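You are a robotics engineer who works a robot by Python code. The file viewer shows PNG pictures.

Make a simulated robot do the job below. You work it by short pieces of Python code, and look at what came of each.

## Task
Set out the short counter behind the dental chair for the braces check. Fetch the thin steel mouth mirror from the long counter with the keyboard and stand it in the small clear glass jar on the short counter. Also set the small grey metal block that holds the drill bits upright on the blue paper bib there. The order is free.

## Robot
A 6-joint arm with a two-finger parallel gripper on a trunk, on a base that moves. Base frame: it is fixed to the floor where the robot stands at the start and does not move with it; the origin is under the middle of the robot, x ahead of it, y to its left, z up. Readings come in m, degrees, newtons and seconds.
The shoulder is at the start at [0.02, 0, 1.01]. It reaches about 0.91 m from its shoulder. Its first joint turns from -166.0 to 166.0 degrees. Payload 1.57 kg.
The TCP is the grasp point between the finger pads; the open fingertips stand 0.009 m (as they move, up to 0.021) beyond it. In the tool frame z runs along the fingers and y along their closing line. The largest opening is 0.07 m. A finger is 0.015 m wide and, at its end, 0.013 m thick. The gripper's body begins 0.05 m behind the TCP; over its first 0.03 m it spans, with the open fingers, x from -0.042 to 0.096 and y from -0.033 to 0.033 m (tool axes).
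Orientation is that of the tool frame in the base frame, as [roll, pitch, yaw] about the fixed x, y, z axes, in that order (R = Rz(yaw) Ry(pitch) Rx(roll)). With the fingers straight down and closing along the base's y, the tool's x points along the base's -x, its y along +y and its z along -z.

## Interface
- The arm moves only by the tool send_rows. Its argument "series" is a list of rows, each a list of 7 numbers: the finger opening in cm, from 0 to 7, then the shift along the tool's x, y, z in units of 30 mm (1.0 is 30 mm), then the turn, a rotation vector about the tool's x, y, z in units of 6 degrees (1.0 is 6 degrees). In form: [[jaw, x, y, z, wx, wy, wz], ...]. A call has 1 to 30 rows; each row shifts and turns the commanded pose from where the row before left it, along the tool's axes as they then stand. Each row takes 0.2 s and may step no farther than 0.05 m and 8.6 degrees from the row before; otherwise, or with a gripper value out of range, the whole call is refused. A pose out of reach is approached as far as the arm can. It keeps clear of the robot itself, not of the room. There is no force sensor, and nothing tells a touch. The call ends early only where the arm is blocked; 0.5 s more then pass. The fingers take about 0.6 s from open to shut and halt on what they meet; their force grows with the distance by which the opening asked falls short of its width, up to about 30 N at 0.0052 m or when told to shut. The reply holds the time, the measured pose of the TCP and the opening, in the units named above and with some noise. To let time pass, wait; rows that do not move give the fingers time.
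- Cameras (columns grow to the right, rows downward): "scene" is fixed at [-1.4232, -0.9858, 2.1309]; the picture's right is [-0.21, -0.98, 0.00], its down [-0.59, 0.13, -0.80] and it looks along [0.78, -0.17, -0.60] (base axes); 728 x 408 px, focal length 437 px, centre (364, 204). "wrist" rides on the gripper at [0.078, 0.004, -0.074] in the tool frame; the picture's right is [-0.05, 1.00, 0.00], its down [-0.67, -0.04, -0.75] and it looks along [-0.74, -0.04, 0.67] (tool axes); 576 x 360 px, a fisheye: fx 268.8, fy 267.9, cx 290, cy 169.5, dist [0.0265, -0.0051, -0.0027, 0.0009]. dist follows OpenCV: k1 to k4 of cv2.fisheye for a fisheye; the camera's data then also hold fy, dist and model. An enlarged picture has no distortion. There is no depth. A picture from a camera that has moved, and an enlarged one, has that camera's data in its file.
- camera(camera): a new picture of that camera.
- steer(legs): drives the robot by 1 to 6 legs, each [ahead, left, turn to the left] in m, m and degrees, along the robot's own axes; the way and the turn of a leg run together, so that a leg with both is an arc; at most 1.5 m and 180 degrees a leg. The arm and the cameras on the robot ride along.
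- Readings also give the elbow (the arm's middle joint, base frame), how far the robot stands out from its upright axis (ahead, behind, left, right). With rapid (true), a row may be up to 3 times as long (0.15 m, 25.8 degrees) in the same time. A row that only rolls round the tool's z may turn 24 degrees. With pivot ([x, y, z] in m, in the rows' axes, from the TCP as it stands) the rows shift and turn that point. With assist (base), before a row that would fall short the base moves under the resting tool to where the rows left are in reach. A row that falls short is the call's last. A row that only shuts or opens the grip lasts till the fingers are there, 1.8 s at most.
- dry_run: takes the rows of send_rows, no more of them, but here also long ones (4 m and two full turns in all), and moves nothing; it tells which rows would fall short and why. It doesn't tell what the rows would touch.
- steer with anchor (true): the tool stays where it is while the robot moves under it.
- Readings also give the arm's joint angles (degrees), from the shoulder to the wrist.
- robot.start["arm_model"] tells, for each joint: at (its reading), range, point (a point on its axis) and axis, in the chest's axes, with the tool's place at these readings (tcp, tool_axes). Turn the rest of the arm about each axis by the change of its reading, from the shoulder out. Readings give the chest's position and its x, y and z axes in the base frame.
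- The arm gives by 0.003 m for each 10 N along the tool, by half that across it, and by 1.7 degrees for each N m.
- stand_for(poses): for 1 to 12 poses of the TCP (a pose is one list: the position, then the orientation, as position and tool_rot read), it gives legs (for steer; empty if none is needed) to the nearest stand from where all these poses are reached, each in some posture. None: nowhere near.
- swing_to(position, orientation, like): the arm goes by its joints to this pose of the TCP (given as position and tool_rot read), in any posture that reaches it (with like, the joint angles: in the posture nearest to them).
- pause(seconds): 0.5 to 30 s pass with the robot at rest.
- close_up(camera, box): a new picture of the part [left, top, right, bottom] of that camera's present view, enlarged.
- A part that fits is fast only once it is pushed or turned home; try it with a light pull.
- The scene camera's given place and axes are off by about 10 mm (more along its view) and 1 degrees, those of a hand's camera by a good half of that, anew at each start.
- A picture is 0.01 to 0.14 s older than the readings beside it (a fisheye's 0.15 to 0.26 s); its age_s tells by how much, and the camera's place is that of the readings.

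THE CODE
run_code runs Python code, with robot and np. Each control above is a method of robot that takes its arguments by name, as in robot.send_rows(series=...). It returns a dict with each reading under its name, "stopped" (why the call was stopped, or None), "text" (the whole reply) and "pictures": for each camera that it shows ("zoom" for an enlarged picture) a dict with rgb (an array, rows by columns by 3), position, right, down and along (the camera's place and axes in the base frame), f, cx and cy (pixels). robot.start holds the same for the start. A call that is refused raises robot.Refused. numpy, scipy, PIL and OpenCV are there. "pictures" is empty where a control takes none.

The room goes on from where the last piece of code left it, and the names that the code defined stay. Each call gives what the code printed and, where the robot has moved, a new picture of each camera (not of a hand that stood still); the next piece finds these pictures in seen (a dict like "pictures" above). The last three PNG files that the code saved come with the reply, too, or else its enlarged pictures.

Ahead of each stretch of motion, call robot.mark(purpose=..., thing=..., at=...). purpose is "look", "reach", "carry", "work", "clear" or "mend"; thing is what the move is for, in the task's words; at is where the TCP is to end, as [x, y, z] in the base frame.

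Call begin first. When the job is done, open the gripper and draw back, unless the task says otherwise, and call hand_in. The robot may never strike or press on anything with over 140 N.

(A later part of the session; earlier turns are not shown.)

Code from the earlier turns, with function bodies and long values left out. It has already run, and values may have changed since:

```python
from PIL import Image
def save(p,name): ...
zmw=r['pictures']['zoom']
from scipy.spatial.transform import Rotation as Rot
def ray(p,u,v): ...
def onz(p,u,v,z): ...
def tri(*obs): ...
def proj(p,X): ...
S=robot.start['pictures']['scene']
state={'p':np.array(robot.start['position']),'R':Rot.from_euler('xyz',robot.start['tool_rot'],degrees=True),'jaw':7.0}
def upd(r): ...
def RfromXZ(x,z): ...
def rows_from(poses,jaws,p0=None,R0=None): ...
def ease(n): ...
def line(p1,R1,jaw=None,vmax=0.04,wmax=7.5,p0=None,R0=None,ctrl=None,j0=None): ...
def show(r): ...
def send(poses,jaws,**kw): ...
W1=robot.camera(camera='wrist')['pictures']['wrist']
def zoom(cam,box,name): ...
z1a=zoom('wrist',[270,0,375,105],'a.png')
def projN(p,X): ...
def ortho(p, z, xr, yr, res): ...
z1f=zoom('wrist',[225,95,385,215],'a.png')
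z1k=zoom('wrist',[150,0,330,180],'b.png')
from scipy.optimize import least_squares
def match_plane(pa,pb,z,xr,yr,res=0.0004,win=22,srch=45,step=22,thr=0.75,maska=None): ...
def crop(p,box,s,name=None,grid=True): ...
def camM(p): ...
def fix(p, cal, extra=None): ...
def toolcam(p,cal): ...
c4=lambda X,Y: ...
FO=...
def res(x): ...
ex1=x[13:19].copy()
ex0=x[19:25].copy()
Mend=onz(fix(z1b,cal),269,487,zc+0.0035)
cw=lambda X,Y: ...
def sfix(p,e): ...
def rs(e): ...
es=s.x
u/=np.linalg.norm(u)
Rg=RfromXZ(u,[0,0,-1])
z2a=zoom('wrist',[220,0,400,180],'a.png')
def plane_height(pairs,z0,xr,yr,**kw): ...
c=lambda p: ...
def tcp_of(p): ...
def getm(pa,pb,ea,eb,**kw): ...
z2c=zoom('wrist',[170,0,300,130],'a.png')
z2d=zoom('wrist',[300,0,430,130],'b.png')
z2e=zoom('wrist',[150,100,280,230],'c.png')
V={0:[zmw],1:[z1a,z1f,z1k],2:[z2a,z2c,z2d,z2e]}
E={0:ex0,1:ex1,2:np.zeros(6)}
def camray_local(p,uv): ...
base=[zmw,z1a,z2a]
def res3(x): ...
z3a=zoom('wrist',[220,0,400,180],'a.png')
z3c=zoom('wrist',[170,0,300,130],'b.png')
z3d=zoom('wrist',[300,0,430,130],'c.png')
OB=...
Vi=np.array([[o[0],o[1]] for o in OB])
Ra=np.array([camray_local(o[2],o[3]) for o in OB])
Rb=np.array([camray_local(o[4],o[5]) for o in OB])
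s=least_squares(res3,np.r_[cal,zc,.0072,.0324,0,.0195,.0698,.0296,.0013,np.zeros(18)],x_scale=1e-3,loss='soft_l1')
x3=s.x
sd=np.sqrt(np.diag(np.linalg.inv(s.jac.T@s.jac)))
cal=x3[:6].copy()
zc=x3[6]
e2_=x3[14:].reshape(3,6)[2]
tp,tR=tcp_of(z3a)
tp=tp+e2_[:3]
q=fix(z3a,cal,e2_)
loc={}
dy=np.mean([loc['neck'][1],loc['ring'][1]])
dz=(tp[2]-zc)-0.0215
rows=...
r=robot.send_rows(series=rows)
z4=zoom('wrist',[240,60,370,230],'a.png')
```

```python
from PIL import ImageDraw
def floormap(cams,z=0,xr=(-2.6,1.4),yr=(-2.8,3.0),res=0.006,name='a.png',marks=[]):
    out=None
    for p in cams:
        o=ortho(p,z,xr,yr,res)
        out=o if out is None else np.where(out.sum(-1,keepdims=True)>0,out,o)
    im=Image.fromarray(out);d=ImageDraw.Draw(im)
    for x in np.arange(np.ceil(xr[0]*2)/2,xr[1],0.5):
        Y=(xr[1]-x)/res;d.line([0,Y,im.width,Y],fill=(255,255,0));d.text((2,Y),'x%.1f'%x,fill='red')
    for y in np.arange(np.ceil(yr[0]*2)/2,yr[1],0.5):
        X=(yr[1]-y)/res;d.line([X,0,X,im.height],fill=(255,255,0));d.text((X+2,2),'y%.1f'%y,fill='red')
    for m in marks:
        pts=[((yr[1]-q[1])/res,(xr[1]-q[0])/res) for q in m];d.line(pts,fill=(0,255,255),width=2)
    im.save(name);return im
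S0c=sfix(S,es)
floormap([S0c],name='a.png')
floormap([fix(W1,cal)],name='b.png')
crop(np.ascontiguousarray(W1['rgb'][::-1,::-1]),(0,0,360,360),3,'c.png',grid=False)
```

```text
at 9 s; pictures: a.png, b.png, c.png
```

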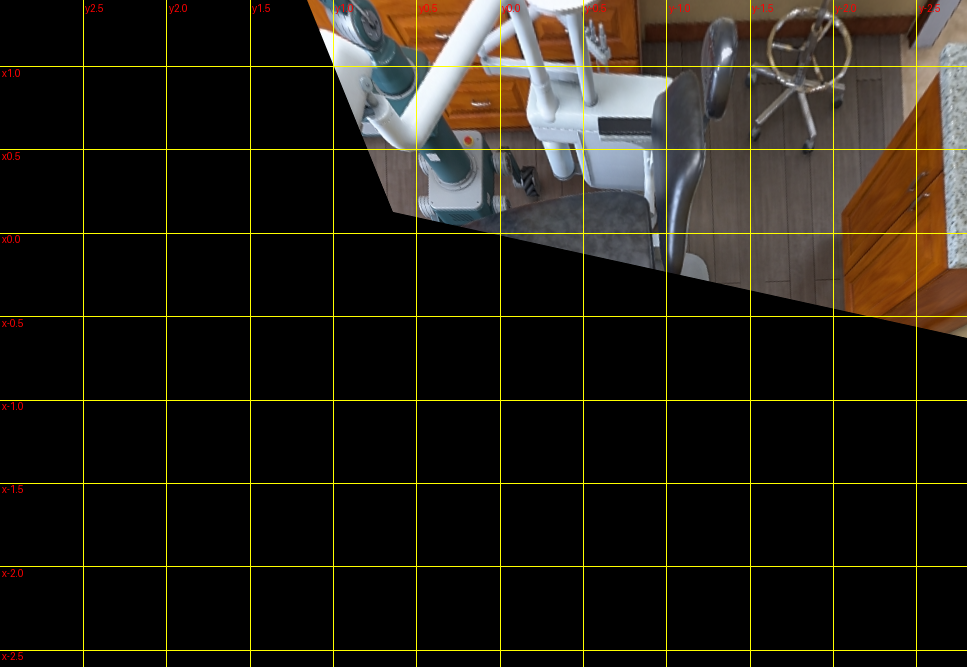

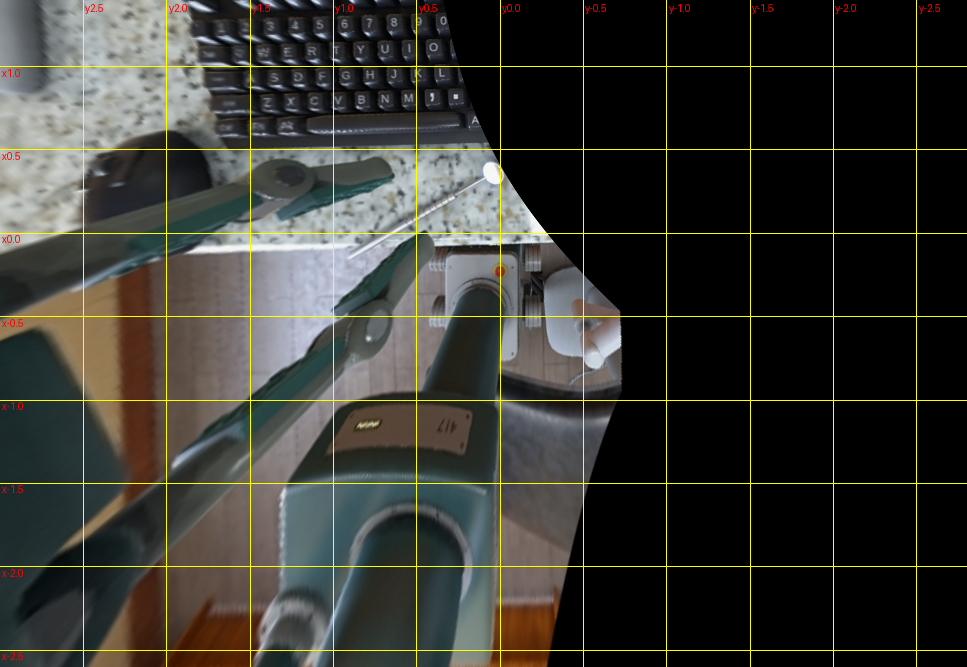

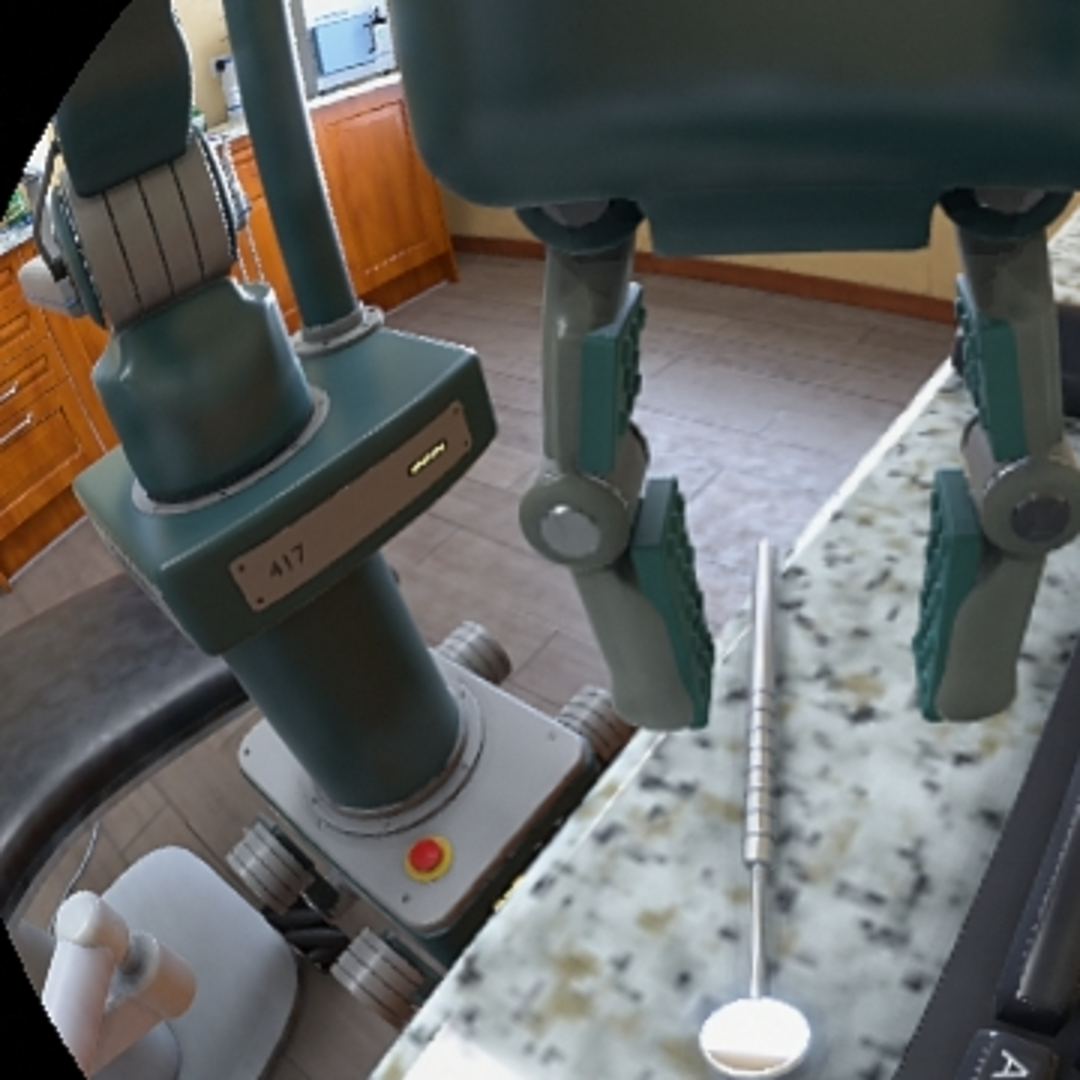

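```python
AM=robot.start['arm_model'];at=np.array(AM['at']);PT=np.array(AM['point']);AX=np.array(AM['axis']);RG=np.array(AM['range'])
TA=np.array(AM['tool_axes']).T;TC=np.array(AM['tcp'])
def fk(q):
    # in the chest's axes; also the joint points
    R=np.eye(3);t=np.zeros(3);P=[]
    for i in range(7):
        P.append(R@PT[i]+t)
        if i==2: continue
        Ri=Rot.from_rotvec(AX[i]/np.linalg.norm(AX[i])*np.radians(q[i]-at[i])).as_matrix()
        t=t+R@(PT[i]-Ri@PT[i]);R=R@Ri
    return R@TC+t,Rot.from_matrix(R@TA),np.array(P)
def chest(r): return np.array(r['chest position']),np.array(r['chest axes']).T
def ik(p,R,q0,ch=None):
    cp,cR=ch if ch is not None else chest(state['last'])
    pl=cR.T@(np.array(p)-cp);Rl=Rot.from_matrix(cR.T)*R;idx=[0,1,3,4,5,6]
    def f(x):
        q=np.zeros(7);q[idx]=x;a,B,_=fk(q);return np.r_[(a-pl)*5,(B.inv()*Rl).as_rotvec()]
    s=least_squares(f,np.array(q0,float)[idx]);q=np.zeros(7);q[idx]=s.x;return q,np.linalg.norm(s.fun)
def track(ps,ch=None,q0=None,every=1):
    q=np.array(state['last']['joint angles'] if q0 is None else q0);out=[]
    for i,(p,R) in enumerate(ps):
        q,e=ik(p,R,q,ch);out.append(q)
        if i%every==0 or i==len(ps)-1: print(i,np.round(p,3),q.round(0),'elbow',(fk(q)[2][3]).round(2),round(e,4))
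    return out
print(fk(state['last']['joint angles'])[0]+chest(state['last'])[0],state['p'])
def Rh(az,pitch):
    a,b=np.radians([az,pitch]);return RfromXZ([0,0,1],[np.cos(a)*np.cos(b),np.sin(a)*np.cos(b),np.sin(b)])
def chain(segs,jaw0=None):
    p0,R0=state['p'],state['R'];j0=state['jaw'] if jaw0 is None else jaw0;PS=[];JS=[]
    for sg in segs:
        ps,js=line(p0=p0,R0=R0,j0=j0,**sg);PS+=ps;JS+=js;p0,R0=ps[-1];j0=js[-1]
    return PS,JS
from scipy.interpolate import CubicSpline,PchipInterpolator
from scipy.spatial.transform import RotationSpline
def flow(keys,vmax=0.045,wmax=8.0,acc=0.014,jaws=None,p0=None,R0=None):
    # one smooth path through the key poses, eased at both ends
    p0=state['p'] if p0 is None else p0;R0=state['R'] if R0 is None else R0
    P=np.array([p0]+[k[0] for k in keys],float);Rs=[R0]+[k[1] for k in keys]
    J=[state['jaw']]+(list(jaws) if jaws is not None else [state['jaw']]*len(keys))
    d=[max(np.linalg.norm(P[i+1]-P[i])/vmax,np.degrees((Rs[i].inv()*Rs[i+1]).magnitude())/wmax,1e-3) for i in range(len(keys))]
    T=np.r_[0,np.cumsum(d)];fp=PchipInterpolator(T,P)
    rv=np.array([(R0.inv()*Q).as_rotvec() for Q in Rs]);fr=PchipInterpolator(T,rv)
    tt=np.linspace(0,T[-1],600);pp=fp(tt);RR=R0*Rot.from_rotvec(fr(tt))
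    ds=np.maximum(np.linalg.norm(np.diff(pp,axis=0),axis=1)/vmax,np.degrees((RR[:-1].inv()*RR[1:]).magnitude())/wmax)+1e-9
    s=np.r_[0,np.cumsum(ds)]
    for n in range(2,200):
        v=np.minimum(1,np.minimum((np.arange(n)+0.6)*acc/vmax,(n-np.arange(n)-0.6)*acc/vmax))
        if v.sum()>=s[-1]:break
    ti=np.interp(np.cumsum(v)/v.sum()*s[-1],s,tt)
    return [(fp(t),R0*Rot.from_rotvec(fr(t))) for t in ti],[float(np.interp(t,T,J)) for t in ti]
p=state['p'];R=state['R']
keys=[(p+[-0.003,0,0.05],R),([0.52,-0.04,1.16],Rh(-45,-55)),([0.47,0.12,1.33],Rh(0,12))]
ps,js=flow(keys);print(len(ps));qs=track(ps)
print(robot.dry_run(series=rows_from(ps,js))['text'])
zz=zoom('wrist',[520,230,576,320],'a.png')
```

```text
[ 0.5432 -0.0795  0.9369] [ 0.5435 -0.0783  0.9349]
20
0 [ 0.543 -0.078  0.943] [   9.   30.    0.   95.    0.   56. -129.] elbow [ 0.23 -0.03  0.3 ] 0.0
1 [ 0.542 -0.078  0.965] [   9.   28.    0.   94.    0.   58. -129.] elbow [ 0.22 -0.03  0.3 ] 0.0
2 [ 0.539 -0.078  1.001] [   8.   25.    0.   92.   -0.   63. -129.] elbow [ 0.21 -0.03  0.31] 0.0
3 [ 0.535 -0.073  1.044] [   7.   20.    0.   92.   -4.   64. -128.] elbow [ 0.18 -0.02  0.33] 0.0
4 [ 0.531 -0.066  1.08 ] [   4.   16.    0.   93.  -11.   62. -125.] elbow [ 0.15 -0.01  0.34] 0.0
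5 [ 0.528 -0.058  1.108] [   1.   12.    0.   95.  -17.   60. -123.] elbow [ 0.13 -0.    0.35] 0.0
6 [ 0.524 -0.05   1.133] [  -2.    8.    0.   97.  -24.   58. -120.] elbow [0.11 0.   0.35] 0.0
7 [ 0.52  -0.041  1.158] [  -5.    5.    0.  100.  -32.   56. -117.] elbow [0.09 0.01 0.36] 0.0
8 [ 0.515 -0.029  1.184] [  -8.    1.    0.  102.  -39.   54. -113.] elbow [0.07 0.01 0.36] 0.0
9 [ 0.51  -0.016  1.209] [ -11.   -2.    0.  104.  -46.   52. -110.] elbow [0.04 0.   0.36] 0.0
10 [ 0.505 -0.002  1.232] [ -14.   -5.    0.  106.  -54.   49. -106.] elbow [0.02 0.   0.37] 0.0
11 [0.501 0.012 1.254] [ -16.   -8.    0.  109.  -62.   46. -101.] elbow [ 0.01 -0.    0.37] 0.0
12 [0.496 0.028 1.273] [-18. -10.   0. 112. -71.  43. -95.] elbow [-0.01 -0.01  0.36] 0.0
13 [0.491 0.044 1.289] [-20. -13.   0. 114. -81.  40. -88.] elbow [-0.02 -0.01  0.36] 0.0
14 [0.486 0.061 1.303] [-22. -14.   0. 117. -92.  37. -78.] elbow [-0.03 -0.02  0.36] 0.0
15 [0.481 0.078 1.315] [ -23.  -16.    0.  119. -106.   36.  -67.] elbow [-0.04 -0.02  0.36] 0.0
16 [0.476 0.096 1.323] [ -24.  -16.    0.  122. -121.   36.  -55.] elbow [-0.04 -0.03  0.36] 0.0
17 [0.473 0.109 1.328] [ -24.  -16.    0.  123. -132.   37.  -45.] elbow [-0.04 -0.03  0.36] 0.0
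18 [0.471 0.118 1.33 ] [ -24.  -16.    0.  124. -138.   39.  -40.] elbow [-0.04 -0.03  0.36] 0.0
19 [0.47 0.12 1.33] [ -25.  -16.    0.  125. -140.   39.  -39.] elbow [-0.04 -0.03  0.36] 0.0
every row is in reach
a.png 1.16 times; it has an f, cx and cy of its own 312.8 -95.0 -95.0 [ 0.5814 -0.1489  1.0085] [-0.35    0.6595 -0.6652]
at 9 s; pictures: scene, wrist, a.png
```

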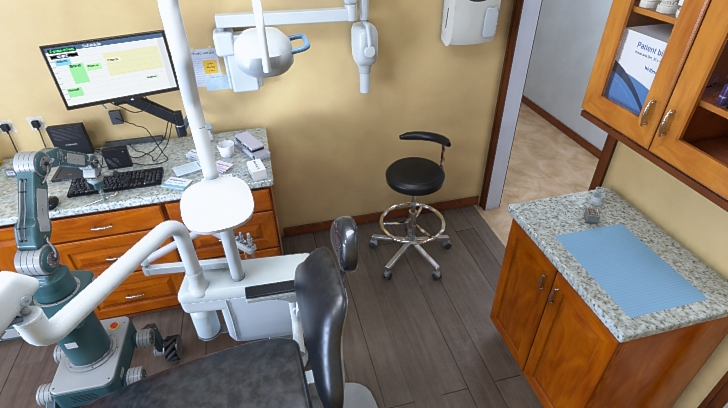

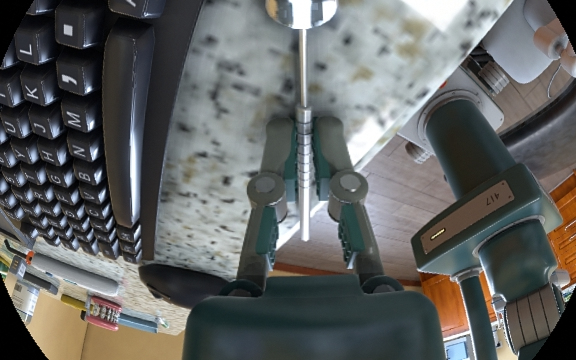

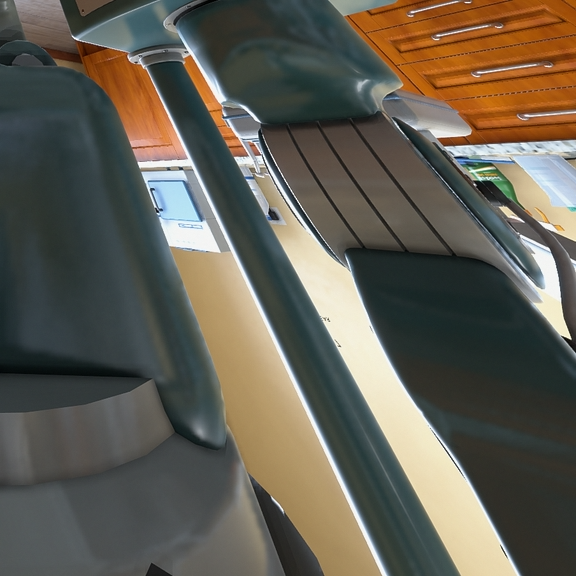

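```python
robot.mark(purpose='carry',thing='steel mouth mirror',at=[0.47,0.12,1.33])
ps.append(ps[-1]);js.append(0)
r=send(ps,js);show(r)
Wa=robot.camera(camera='wrist')['pictures']['wrist']
z5=zoom('wrist',[240,60,370,250],'a.png')
z5s=zoom('scene',[0,60,300,408],'b.png')
```

```text
time: 13.2
position: [0.4698, 0.1217, 1.3281]
tool_rot: [1.5, -77.9, 178.4]
opening: 0.0
joint angles: [-24.8, -15.9, 0.0, 124.6, -139.6, 39.4, -39.2]
elbow: [-0.0371, -0.0243, 1.3691]
joints allow a turn about the tool's z of: [210.0, -130.0]
robot x, y, heading: [0.0011, -0.0027, 0.1]
stands out: [0.49, 0.326, 0.293, 0.285]
chest position: [-0.0, 0.0004, 1.0087]
chest axes: [[1.0, 0.0, -0.0005], [0.0, 1.0, -0.0009], [0.0005, 0.0009, 1.0]]
a.png 2.81 times; it has an f, cx and cy of its own 755.5 240.5 335.3 [0.3803 0.1181 1.388 ] [ 0.8083  0.0348 -0.5878]
b.png 1.17 times; it has an f, cx and cy of its own 512.9 426.8 168.8 [-1.4232 -0.9858  2.1309] [ 0.7799 -0.1712 -0.602 ]
at 13 s; pictures: scene, wrist, a.png, b.png
```

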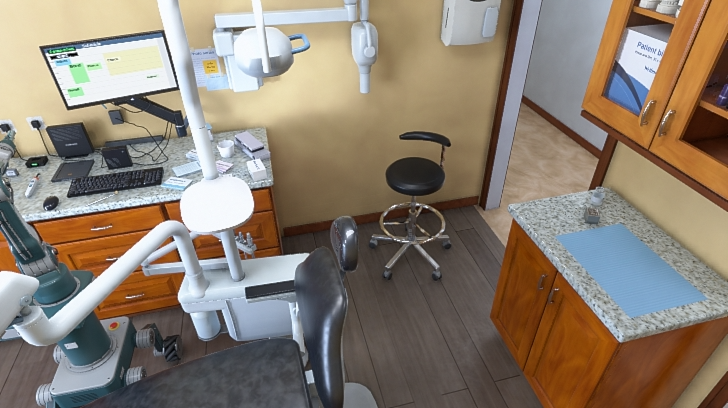

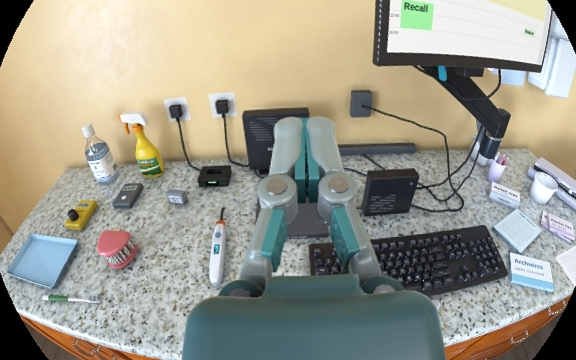

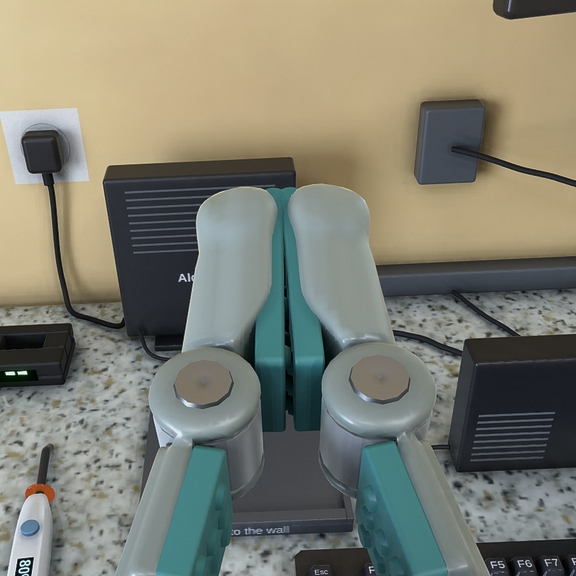

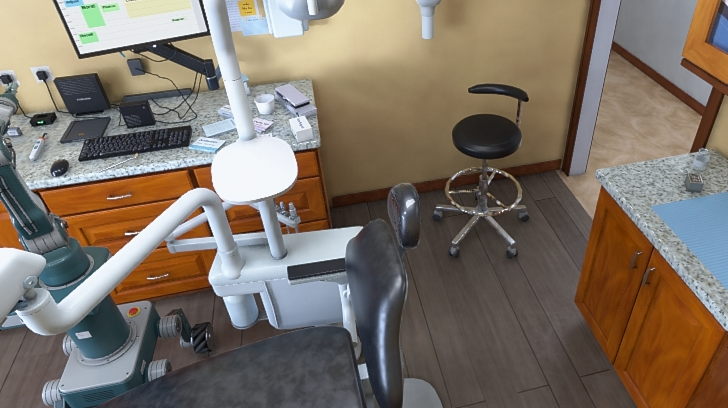

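```python
z6s=zoom('scene',[60,170,160,226],'a.png')
z6w=zoom('wrist',[400,260,520,350],'b.png')
crop(z4,(180,130,400,330),4,'c.png')
```

```text
a.png 7.28 times; it has an f, cx and cy of its own 3184.6 2213.1 247.7 [-1.4232 -0.9858  2.1309] [ 0.7799 -0.1712 -0.602 ]
b.png 2.20 times; it has an f, cx and cy of its own 590.5 -265.2 -152.7 [0.3803 0.1181 1.388 ] [ 0.8083  0.0348 -0.5878]
at 13 s; pictures: a.png, b.png, c.png
```

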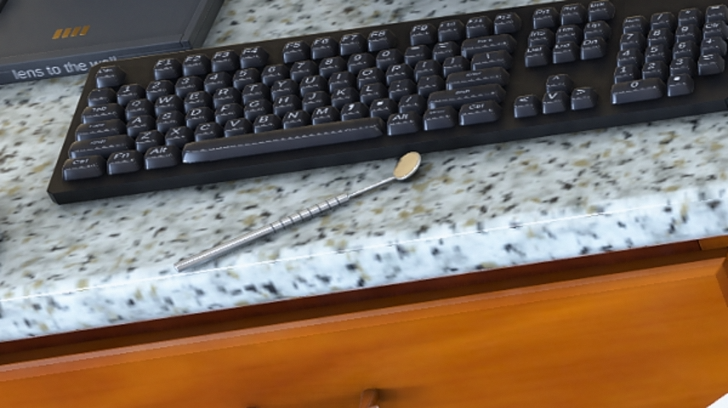

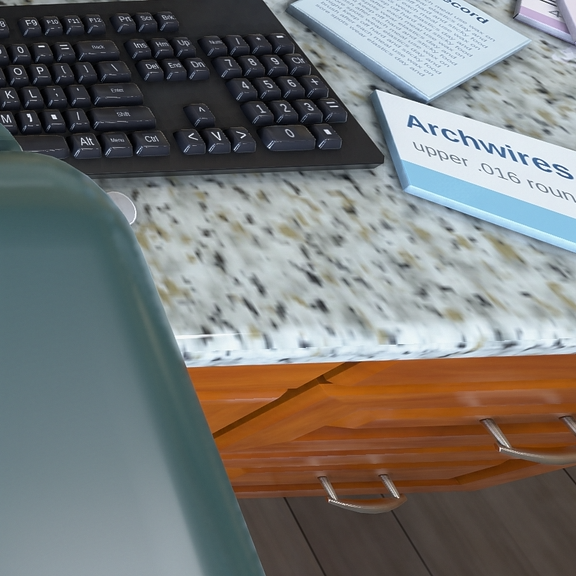

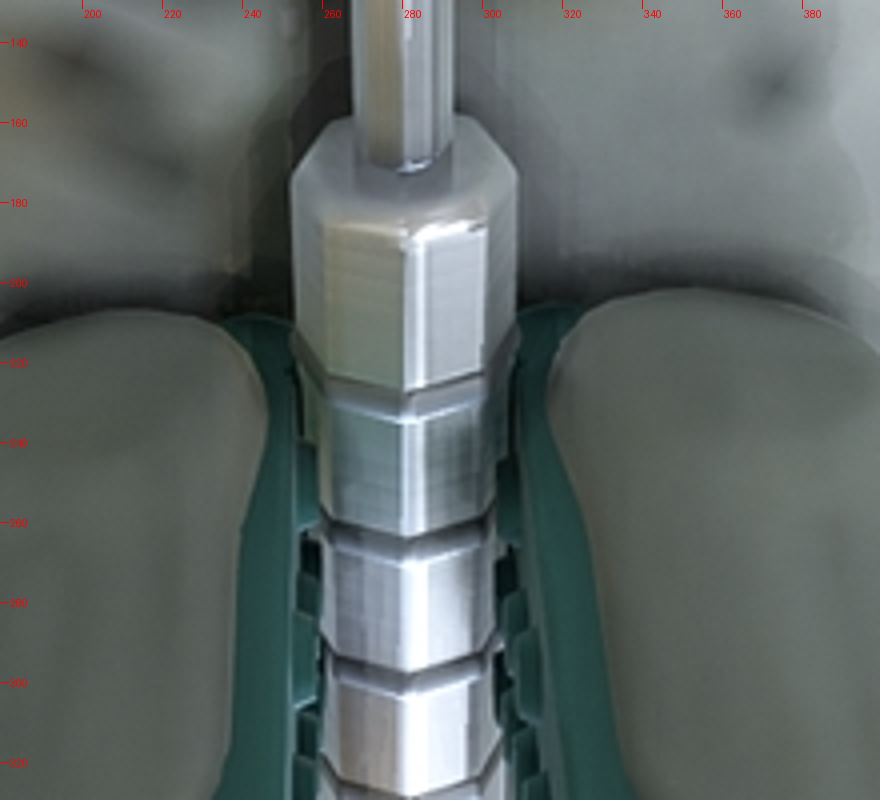

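```python
z3c_=fix(z3a,cal,e2_)
obs=[]
for pa in (z3a,z3c,z3d):
    A=fix(pa,cal,e2_);B=fix(z4,cal)
    m,a,b=match_plane(A,B,zc,(0.505,0.59),(-0.14,0.0),res=0.00025,win=22,step=14,thr=0.93,srch=20)
    nrm=np.array([-u[1],u[0],0]);m=[q for q in m if abs((q[2]-Mend)@nrm)>0.011]
    obs+=[(q[2],q[1],q[3]) for q in m]
d=np.array([o[2] for o in obs]);med=np.median(d,0);obs=[o for o in obs if np.linalg.norm(o[2]-med)<0.0012];print(len(obs),med)
def f(e): 
    B=fix(z4,cal,e);return np.r_[np.concatenate([proj(B,o[0])-o[1] for o in obs]),e[3:]/0.002,e[:3]/0.003]
s=least_squares(f,np.zeros(6),x_scale=1e-3,loss='soft_l1');print(s.x,np.std(s.fun));e4=s.x
tp4,tR4=tcp_of(z4);tp4=tp4+e4[:3];print('tcp over counter',tp4[2]-zc)
T=toolcam(z4,cal)
def onplane(p,uv,axis,val):
    o,d=ray(p,*uv);return o+d*(val-o[axis])/d[axis]
print('tip corners',onplane(T,(252,209),0,0.0072),onplane(T,(310,206),0,0.0072))
print('base corners',onplane(T,(251,406),0,0.0072),onplane(T,(332,403),0,0.0072),onplane(T,(253,480),0,-0.0072),onplane(T,(328,477),0,-0.0072))
T5=toolcam(z5,cal);print('shut tips',onplane(T5,(282,187),0,0.0072),onplane(T5,(283,373),0,0.0072),onplane(T5,(294,372),0,0.0072))
B=fix(z4,cal,e4)
X,er=tri((B,280,170),(z3c_,240,273));print('neck',X,X[2]-zc,er)
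X,er=tri((B,281,171),(fix(zmw,cal,x3[14:20]),184,346));print('neck',X,X[2]-zc,er)
X,er=tri((z3c_,240,275),(fix(zmw,cal,x3[14:20]),184,346));print('neck',X,X[2]-zc,er,tR4.inv().apply(X-tp4))
print('handle width',np.linalg.norm(onz(B,253,185,zc+.004)-onz(B,309,185,zc+.004)),np.linalg.norm(onz(B,267,540,zc+.004)-onz(B,301,540,zc+.004)))
Image.fromarray(np.hstack([a,b])).save('a.png')
crop(zmw,(150,170,500,400),3,'b.png')
```

```text
68 [ 0.0018 -0.0002  0.    ]
[-0.0019  0.0001  0.0002  0.0006 -0.0008 -0.0003] 1.3690753982867123
tcp over counter 0.021877755949751387
tip corners [ 0.0072 -0.0036  0.0208] [0.0072 0.0039 0.021 ]
base corners [ 0.0072 -0.004  -0.0127] [ 0.0072  0.0044 -0.0126] [-0.0072 -0.0043 -0.012 ] [-0.0072  0.0045 -0.0118]
shut tips [0.0072 0.0002 0.0205] [ 0.0072 -0.0008 -0.0144] [ 0.0072  0.0004 -0.0143]
neck [ 0.5498 -0.0919  0.9155] 0.0025667278322284437 [0.0, 0.0]
neck [ 0.5501 -0.0924  0.9168] 0.0038345602655937006 [0.0001, 0.0001]
neck [ 0.55   -0.0923  0.9171] 0.004095124046933907 [0.0001, 0.0001] [ 0.0146 -0.      0.0177]
handle width 0.006891723380116295 0.006692163480445939
at 13 s; pictures: a.png, b.png
```

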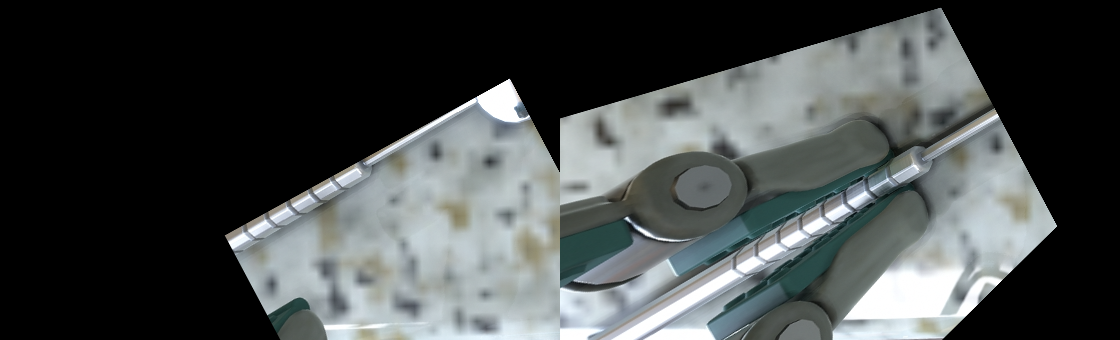

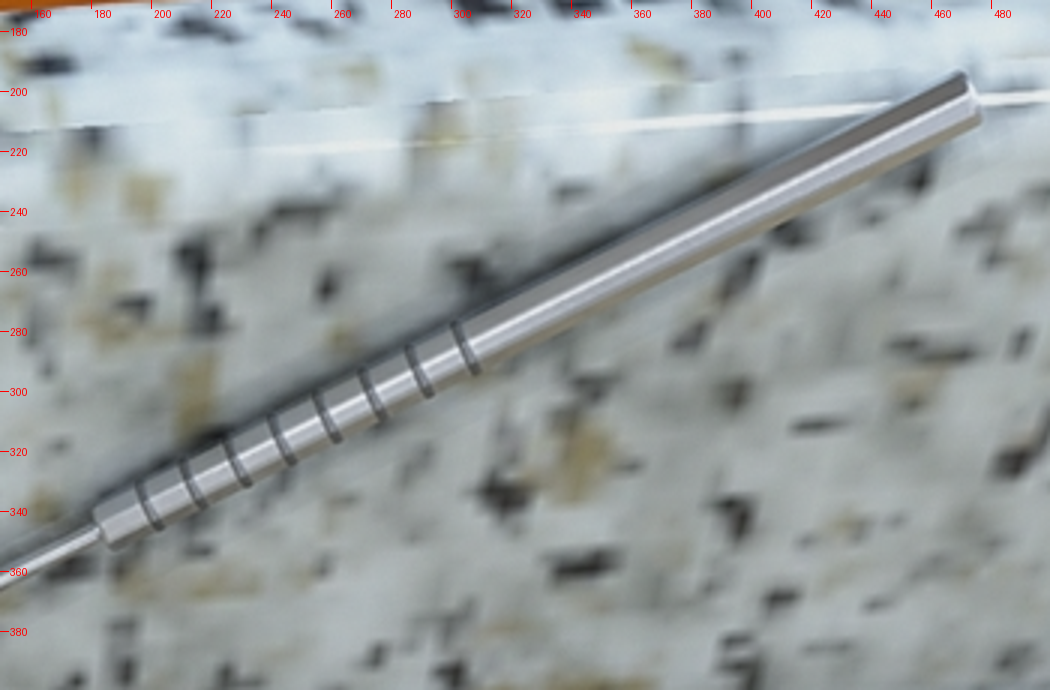

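```python
gp=Mend+0.088*u
robot.mark(purpose='mend',thing='steel mouth mirror',at=[float(gp[0]),float(gp[1]),0.932])
keys=[([0.515,-0.035,1.15],Rh(-47,-58)),([gp[0],gp[1],1.0],Rg),([gp[0],gp[1],0.958],Rg)]
ps,js=flow(keys,jaws=[2.0,2.0,2.0]);ps.append(ps[-1]);js.append(2.0);print(len(ps))
js=[2.0 if i>2 else [0.7,1.4,2.0][i] for i in range(len(js))]
qs=track(ps,every=4)
r=send(ps,js);show(r)
z7a=zoom('wrist',[220,0,400,180],'a.png')
z7c=zoom('wrist',[170,0,300,130],'b.png');z7d=zoom('wrist',[240,90,370,230],'c.png')
```

```text
21
0 [0.47  0.119 1.327] [ -25.  -16.    0.  124. -137.   39.  -41.] elbow [-0.04 -0.03  0.36] 0.0
4 [0.482 0.066 1.299] [-24. -14.   0. 117. -93.  41. -77.] elbow [-0.03 -0.02  0.36] 0.0
8 [0.498 0.008 1.231] [ -16.   -6.    0.  107.  -55.   50. -101.] elbow [0.02 0.   0.37] 0.0
12 [ 0.518 -0.041  1.135] [  -3.    8.    0.   98.  -25.   59. -118.] elbow [0.11 0.   0.35] 0.0
16 [ 0.538 -0.073  1.015] [   8.   24.    0.   91.   -0.   64. -129.] elbow [ 0.2  -0.03  0.32] 0.0
20 [ 0.538 -0.073  0.958] [   8.   28.    0.   95.    0.   57. -129.] elbow [ 0.22 -0.03  0.3 ] 0.0
time: 17.6
position: [0.5392, -0.0737, 0.9569]
tool_rot: [179.9, 0.1, -59.5]
opening: 0.0203
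joint angles: [8.1, 27.7, 0.0, 95.4, 0.1, 57.0, -128.8]
elbow: [0.219, -0.024, 1.3106]
joints allow a turn about the tool's z of: [300.0, -40.0]
robot x, y, heading: [0.0011, -0.0027, 0.1]
stands out: [0.598, 0.324, 0.292, 0.285]
chest position: [0.0023, 0.0, 1.0087]
chest axes: [[1.0, 0.0, -0.0014], [0.0, 1.0, -0.0004], [0.0014, 0.0004, 1.0]]
a.png 2.63 times; it has an f, cx and cy of its own 707.5 219.2 546.6 [ 0.5754 -0.1428  1.0299] [-0.3473  0.6609 -0.6652]
b.png 3.38 times; it has an f, cx and cy of its own 907.3 519.2 710.6 [ 0.5754 -0.1428  1.0299] [-0.3473  0.6609 -0.6652]
c.png 3.89 times; it has an f, cx and cy of its own 1046.6 224.2 328.5 [ 0.5754 -0.1428  1.0299] [-0.3473  0.6609 -0.6652]
at 18 s; pictures: scene, wrist, a.png, b.png, c.png
```

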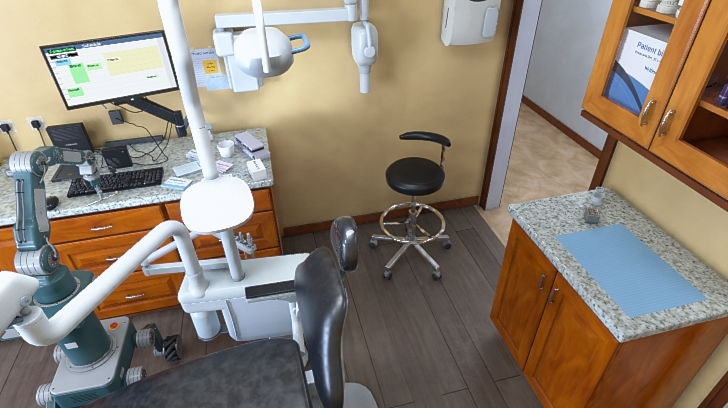

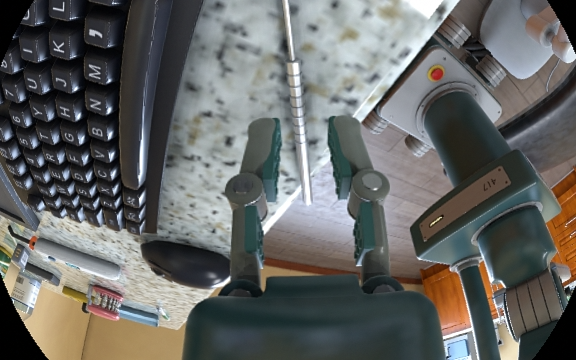

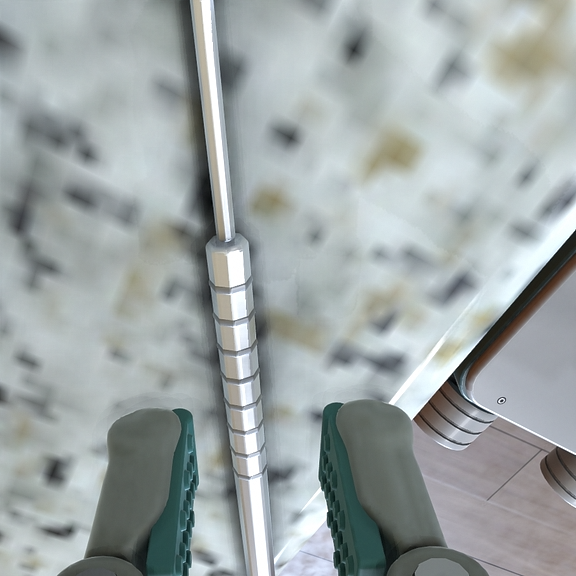

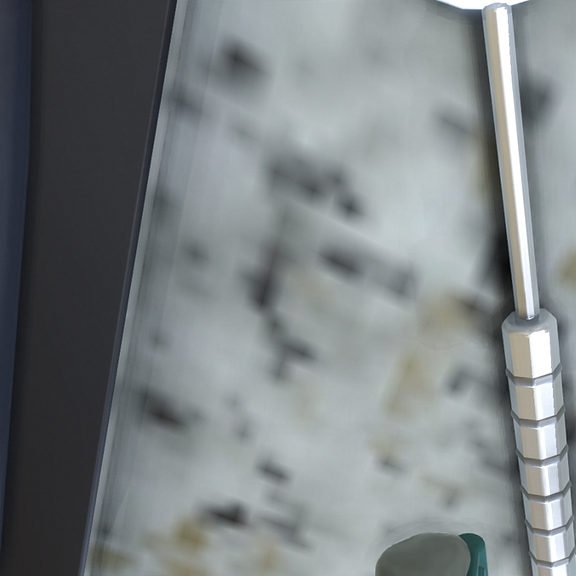

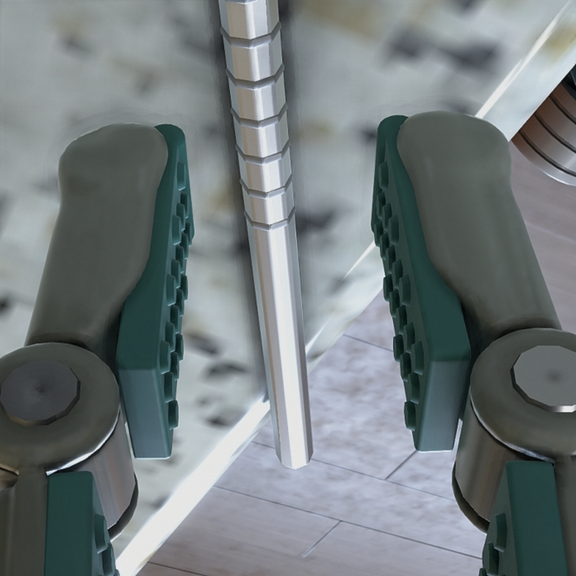

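```python
def locate(p,refs,xr=(0.505,0.59),yr=(-0.14,0.0),excl=0.014):
    obs=[]
    for A in refs:
        m,a,b=match_plane(A,fix(p,cal),zc,xr,yr,res=0.00025,win=22,step=14,thr=0.93,srch=20)
        nrm=np.array([-u[1],u[0],0]);m=[q for q in m if abs((q[2]-Mend)@nrm)>excl]
        obs+=[(q[2],q[1],q[3]) for q in m]
    d=np.array([o[2] for o in obs]);med=np.median(d,0);obs=[o for o in obs if np.linalg.norm(o[2]-med)<0.0012]
    def f(e):
        B=fix(p,cal,e);return np.r_[np.concatenate([proj(B,o[0])-o[1] for o in obs]),e[3:]/0.002,e[:3]/0.003]
    s=least_squares(f,np.zeros(6),x_scale=1e-3,loss='soft_l1');tp,tR=tcp_of(p);print(len(obs),s.x,np.std(s.fun),'tcp',tp+s.x[:3],'over counter',tp[2]+s.x[2]-zc)
    return s.x,tp+s.x[:3],Rot.from_rotvec(s.x[3:])*tR
refs=[fix(p,cal,e2_) for p in (z3a,z3c,z3d)]
e7,tp7,tR7=locate(z7a,refs)
N=onz(fix(z7a,cal,e7),226,241,zc+.004);En=onz(fix(z7d,cal,e7),295,458,zc+.0034)
u2=(N-En);u2[2]=0;print(N,En,np.linalg.norm(u2));u2/=np.linalg.norm(u2);print(np.degrees(np.arctan2(u2[1],u2[0])))
gp2=En+0.088*u2;lg=tR7.inv().apply(gp2-tp7);print(gp2,lg,tR7.as_euler('xyz',degrees=True))
```

```text
335 [-0.0008 -0.0006  0.0031  0.0003 -0.0004 -0.0006] 0.7960628822453005 tcp [ 0.538  -0.0742  0.9592] over counter 0.04620097639314258
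[ 0.5535 -0.0924  0.917 ] [ 0.4917 -0.0008  0.9164] 0.11049605461997877
-56.00738465422281
[ 0.5409 -0.0738  0.9164] [ 0.0012 -0.0028  0.0428] [179.8527   0.136  -59.3891]
at 18 s; pictures: none, as the robot has not moved
```

```python
r=robot.pause(seconds=0.5);upd(r);print(r['position'],r['tool_rot'])
z8a=zoom('wrist',[220,0,400,180],'a.png')
e8,tp8,tR8=locate(z8a,refs)
lg=tR8.inv().apply(gp2-tp8);print(lg,tR8.as_euler('xyz',degrees=True))
for X in (N,En): print(proj(fix(z8a,cal,e8),X))
```

```text
[0.5392, -0.0736, 0.9572] [179.9, 0.1, -59.5]
a.png 2.63 times; it has an f, cx and cy of its own 707.5 219.2 546.6 [ 0.5753 -0.1427  1.0301] [-0.3473  0.6607 -0.6654]
361 [-0.0013 -0.0004  0.0013  0.001  -0.0019 -0.0013] 0.751554271179887 tcp [ 0.5374 -0.0739  0.9576] over counter 0.04461501939976786
[ 0.0017 -0.0031  0.0412] [179.9442   0.1108 -59.4201]
[225.0915 242.6584]
[267.0695 638.1156]
at 18 s; pictures: scene, wrist, a.png
```

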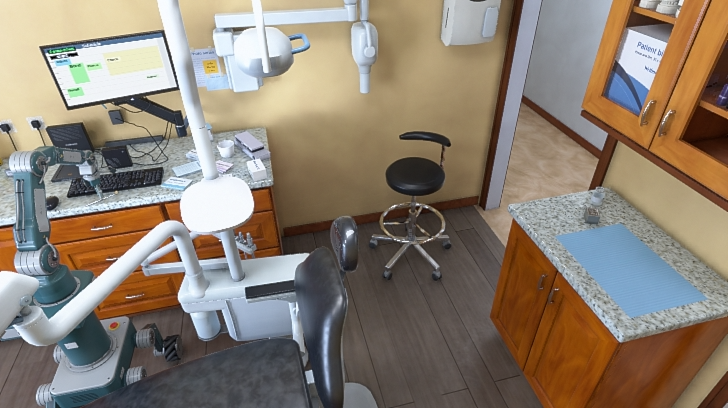

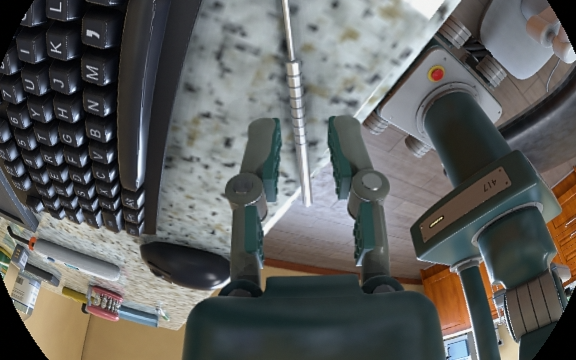

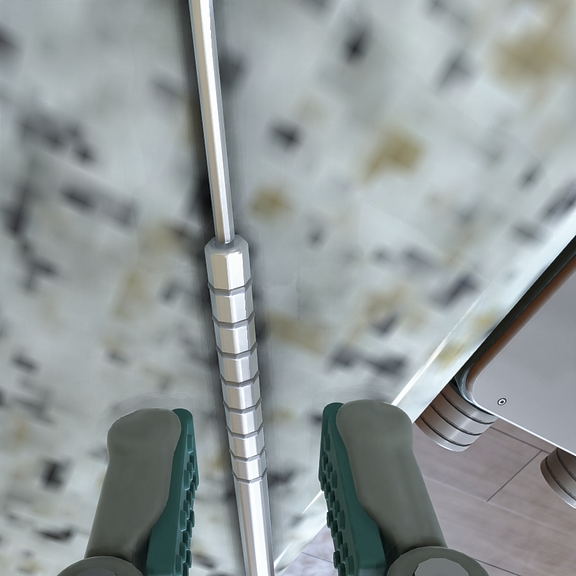

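```python
dz=0.0254;dx=0.0017;dy=-0.0031;wz=-3.4
fr=[(0.42,0.6),(0.33,0.4),(0.16,0),(0.06,0),(0.03,0)]
rows=[[1.5,dx*b/0.03,dy*b/0.03,dz*a/0.03,0,0,wz*b/6] for a,b in fr]+[[1.5,0,0,0,0,0,0]]*2
r=robot.send_rows(series=rows);upd(r);state['jaw']=1.5;show(r)
z9a=zoom('wrist',[220,0,400,180],'a.png')
e9,tp9,tR9=locate(z9a,refs);print(tR9.as_euler('xyz',degrees=True),'expected',tp8[2]-dz-zc)
z9=zoom('wrist',[265,90,345,170],'b.png')
```

```text
time: 19.6
position: [0.5417, -0.0729, 0.935]
tool_rot: [-179.9, -0.2, -56.0]
opening: 0.0151
joint angles: [8.0, 29.7, 0.0, 96.0, 0.0, 54.0, -131.9]
elbow: [0.229, -0.0286, 1.3053]
joints allow a turn about the tool's z of: [300.0, -40.0]
robot x, y, heading: [0.0011, -0.0027, 0.1]
stands out: [0.606, 0.325, 0.292, 0.285]
chest position: [0.0021, 0.0002, 1.0087]
chest axes: [[1.0, 0.0, -0.0012], [0.0, 1.0, -0.0006], [0.0012, 0.0006, 1.0]]
a.png 2.63 times; it has an f, cx and cy of its own 707.5 219.2 546.6 [ 0.5819 -0.1399  1.0082] [-0.3804  0.6382 -0.6694]
140 [-0.0002 -0.0006  0.0015 -0.0021  0.0024  0.0015] 1.2087043487146787 tcp [ 0.5417 -0.0737  0.9355] over counter 0.02251066734191698
[179.8932  -0.2189 -55.9488] expected 0.019215019399767885
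b.png 6.89 times; it has an f, cx and cy of its own 1850.7 179.4 572.3 [ 0.5819 -0.1399  1.0082] [-0.3804  0.6382 -0.6694]
at 20 s; pictures: scene, wrist, a.png, b.png
```

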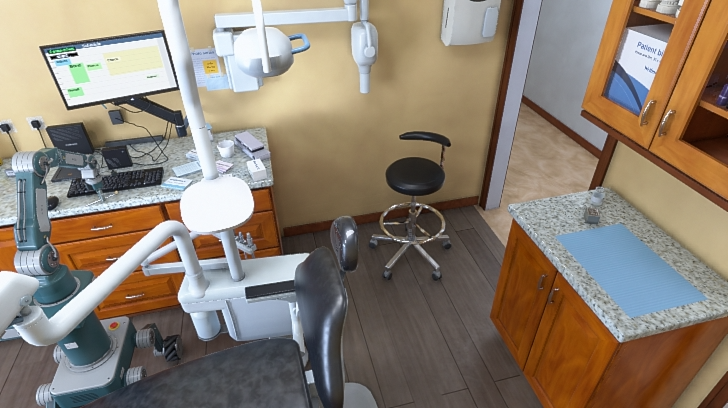

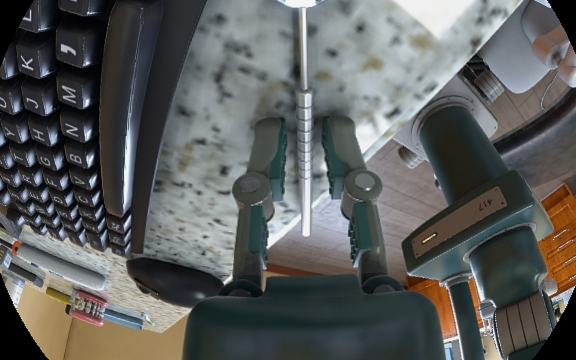

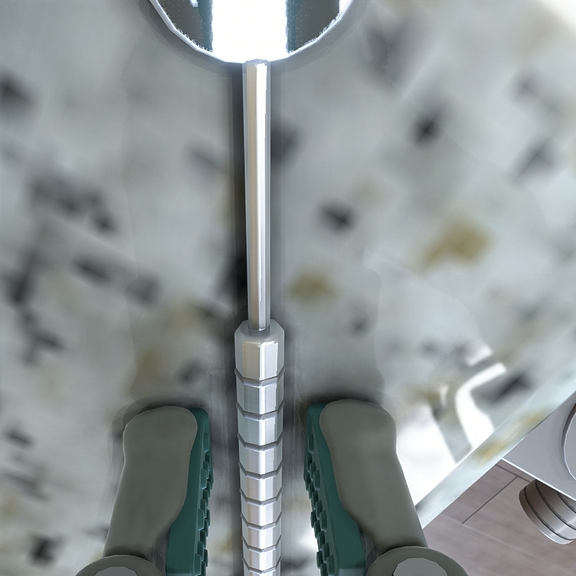

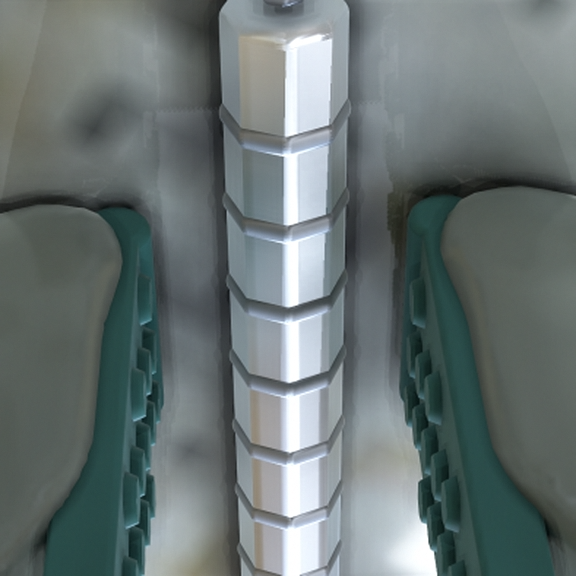

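```python
m=1/30.
rows=[[1.5,-1.5*m,0,-4.3*m,0,0,0],[1.5,-6*m,0.2*m,0,0,0,0],[1.5,-1.5*m,0,1.8*m,0,0,0],[1.5,0,0,0,0,0,0],[1.5,0,0,0,0,0,0]]
r=robot.send_rows(series=rows);upd(r);show(r)
z10a=zoom('wrist',[220,0,400,180],'a.png')
e10,tp10,tR10=locate(z10a,refs);print(tR10.as_euler('xyz',degrees=True),tR10.inv().apply(En-tp10),tR10.inv().apply(N-tp10))
```

```text
time: 20.7
position: [0.5363, -0.0656, 0.9348]
tool_rot: [-179.9, -0.2, -56.0]
opening: 0.0151
joint angles: [7.3, 28.8, 0.0, 97.5, -0.1, 53.4, -131.1]
elbow: [0.2271, -0.0281, 1.3106]
joints allow a turn about the tool's z of: [300.0, -40.0]
robot x, y, heading: [0.0011, -0.0027, 0.1]
stands out: [0.601, 0.324, 0.292, 0.285]
chest position: [0.0023, 0.0, 1.0087]
chest axes: [[1.0, 0.0, -0.0014], [0.0, 1.0, -0.0004], [0.0014, 0.0004, 1.0]]
a.png 2.63 times; it has an f, cx and cy of its own 707.5 219.2 546.6 [ 0.5772 -0.1328  1.0075] [-0.3805  0.6382 -0.6692]
119 [-0.0016 -0.0007  0.0023  0.0011 -0.0001 -0.0011] 1.1967028749646458 tcp [ 0.5356 -0.0668  0.9355] over counter 0.022535885834539915
[-179.9396   -0.1377  -56.1455] [-0.0793 -0.0003  0.0189] [ 0.0312 -0.0005  0.0186]
at 21 s; pictures: scene, wrist, a.png
```

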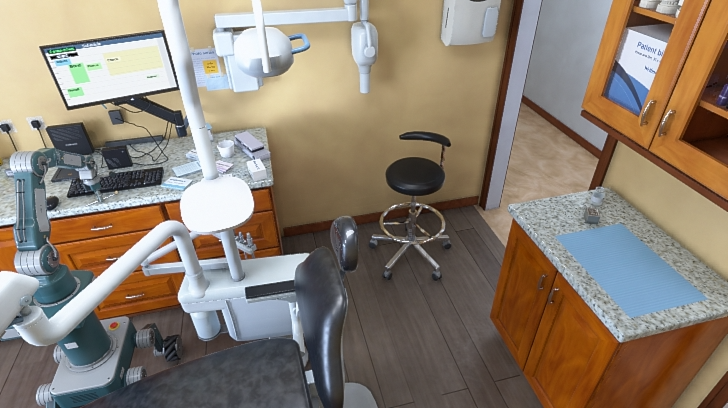

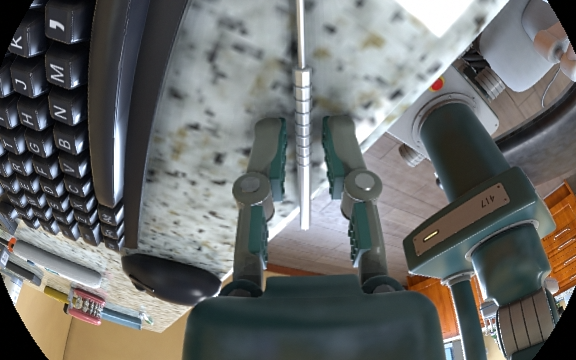

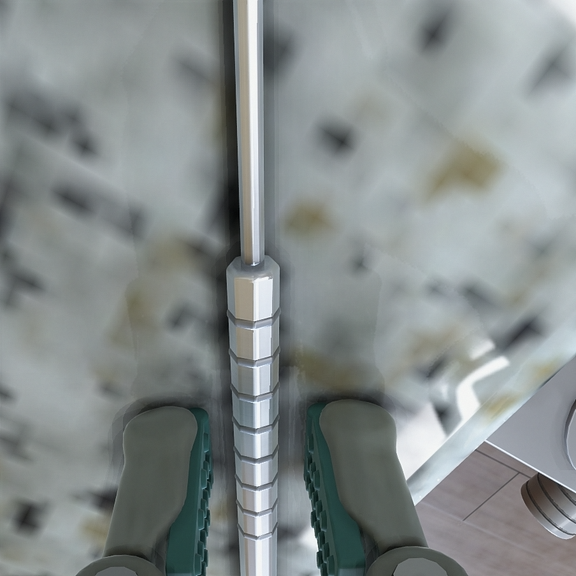

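```python
r=robot.send_rows(series=[[0.35,0,0,0,0,0,0],[0.35,0,0,0,0,0,0]]);upd(r);state['jaw']=0.35;print(r['time'],r['position'],r['opening'])
z11=zoom('wrist',[255,40,355,250],'a.png')
rows=[[0.35,0,0,-1.5*m,0,0,0],[0.35,0,0,-2.5*m,0,0,0],[0.35,0,0,-3*m,0,0,0],[0.35,0,0,-1.5*m,0,0,0],[0.35,0,0,0,0,0,0],[0.35,0,0,0,0,0,0]]
r=robot.send_rows(series=rows);upd(r);show(r)
z12=zoom('wrist',[255,40,355,250],'b.png')
z12s=zoom('scene',[60,170,160,226],'c.png')
```

```text
21.8 [0.5365, -0.0656, 0.9346] 0.0069
a.png 2.53 times; it has an f, cx and cy of its own 679.7 245.4 361.7 [ 0.5776 -0.1327  1.0073] [-0.3819  0.6373 -0.6693]
time: 23.1
position: [0.5381, -0.0652, 0.9428]
tool_rot: [180.0, -0.2, -56.0]
opening: 0.0069
joint angles: [7.3, 28.2, 0.0, 97.0, -0.2, 54.7, -131.1]
elbow: [0.223, -0.0231, 1.3123]
joints allow a turn about the tool's z of: [300.0, -40.0]
robot x, y, heading: [0.0011, -0.0027, 0.1]
stands out: [0.601, 0.325, 0.292, 0.285]
chest position: [0.0023, 0.0001, 1.0087]
chest axes: [[1.0, 0.0, -0.0014], [0.0, 1.0, -0.0004], [0.0014, 0.0004, 1.0]]
b.png 2.53 times; it has an f, cx and cy of its own 679.7 245.4 361.7 [ 0.5769 -0.1323  1.0159] [-0.3809  0.6367 -0.6705]
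c.png 7.28 times; it has an f, cx and cy of its own 3184.6 2213.1 247.7 [-1.4232 -0.9858  2.1309] [ 0.7799 -0.1712 -0.602 ]
at 23 s; pictures: scene, wrist, a.png, b.png, c.png
```

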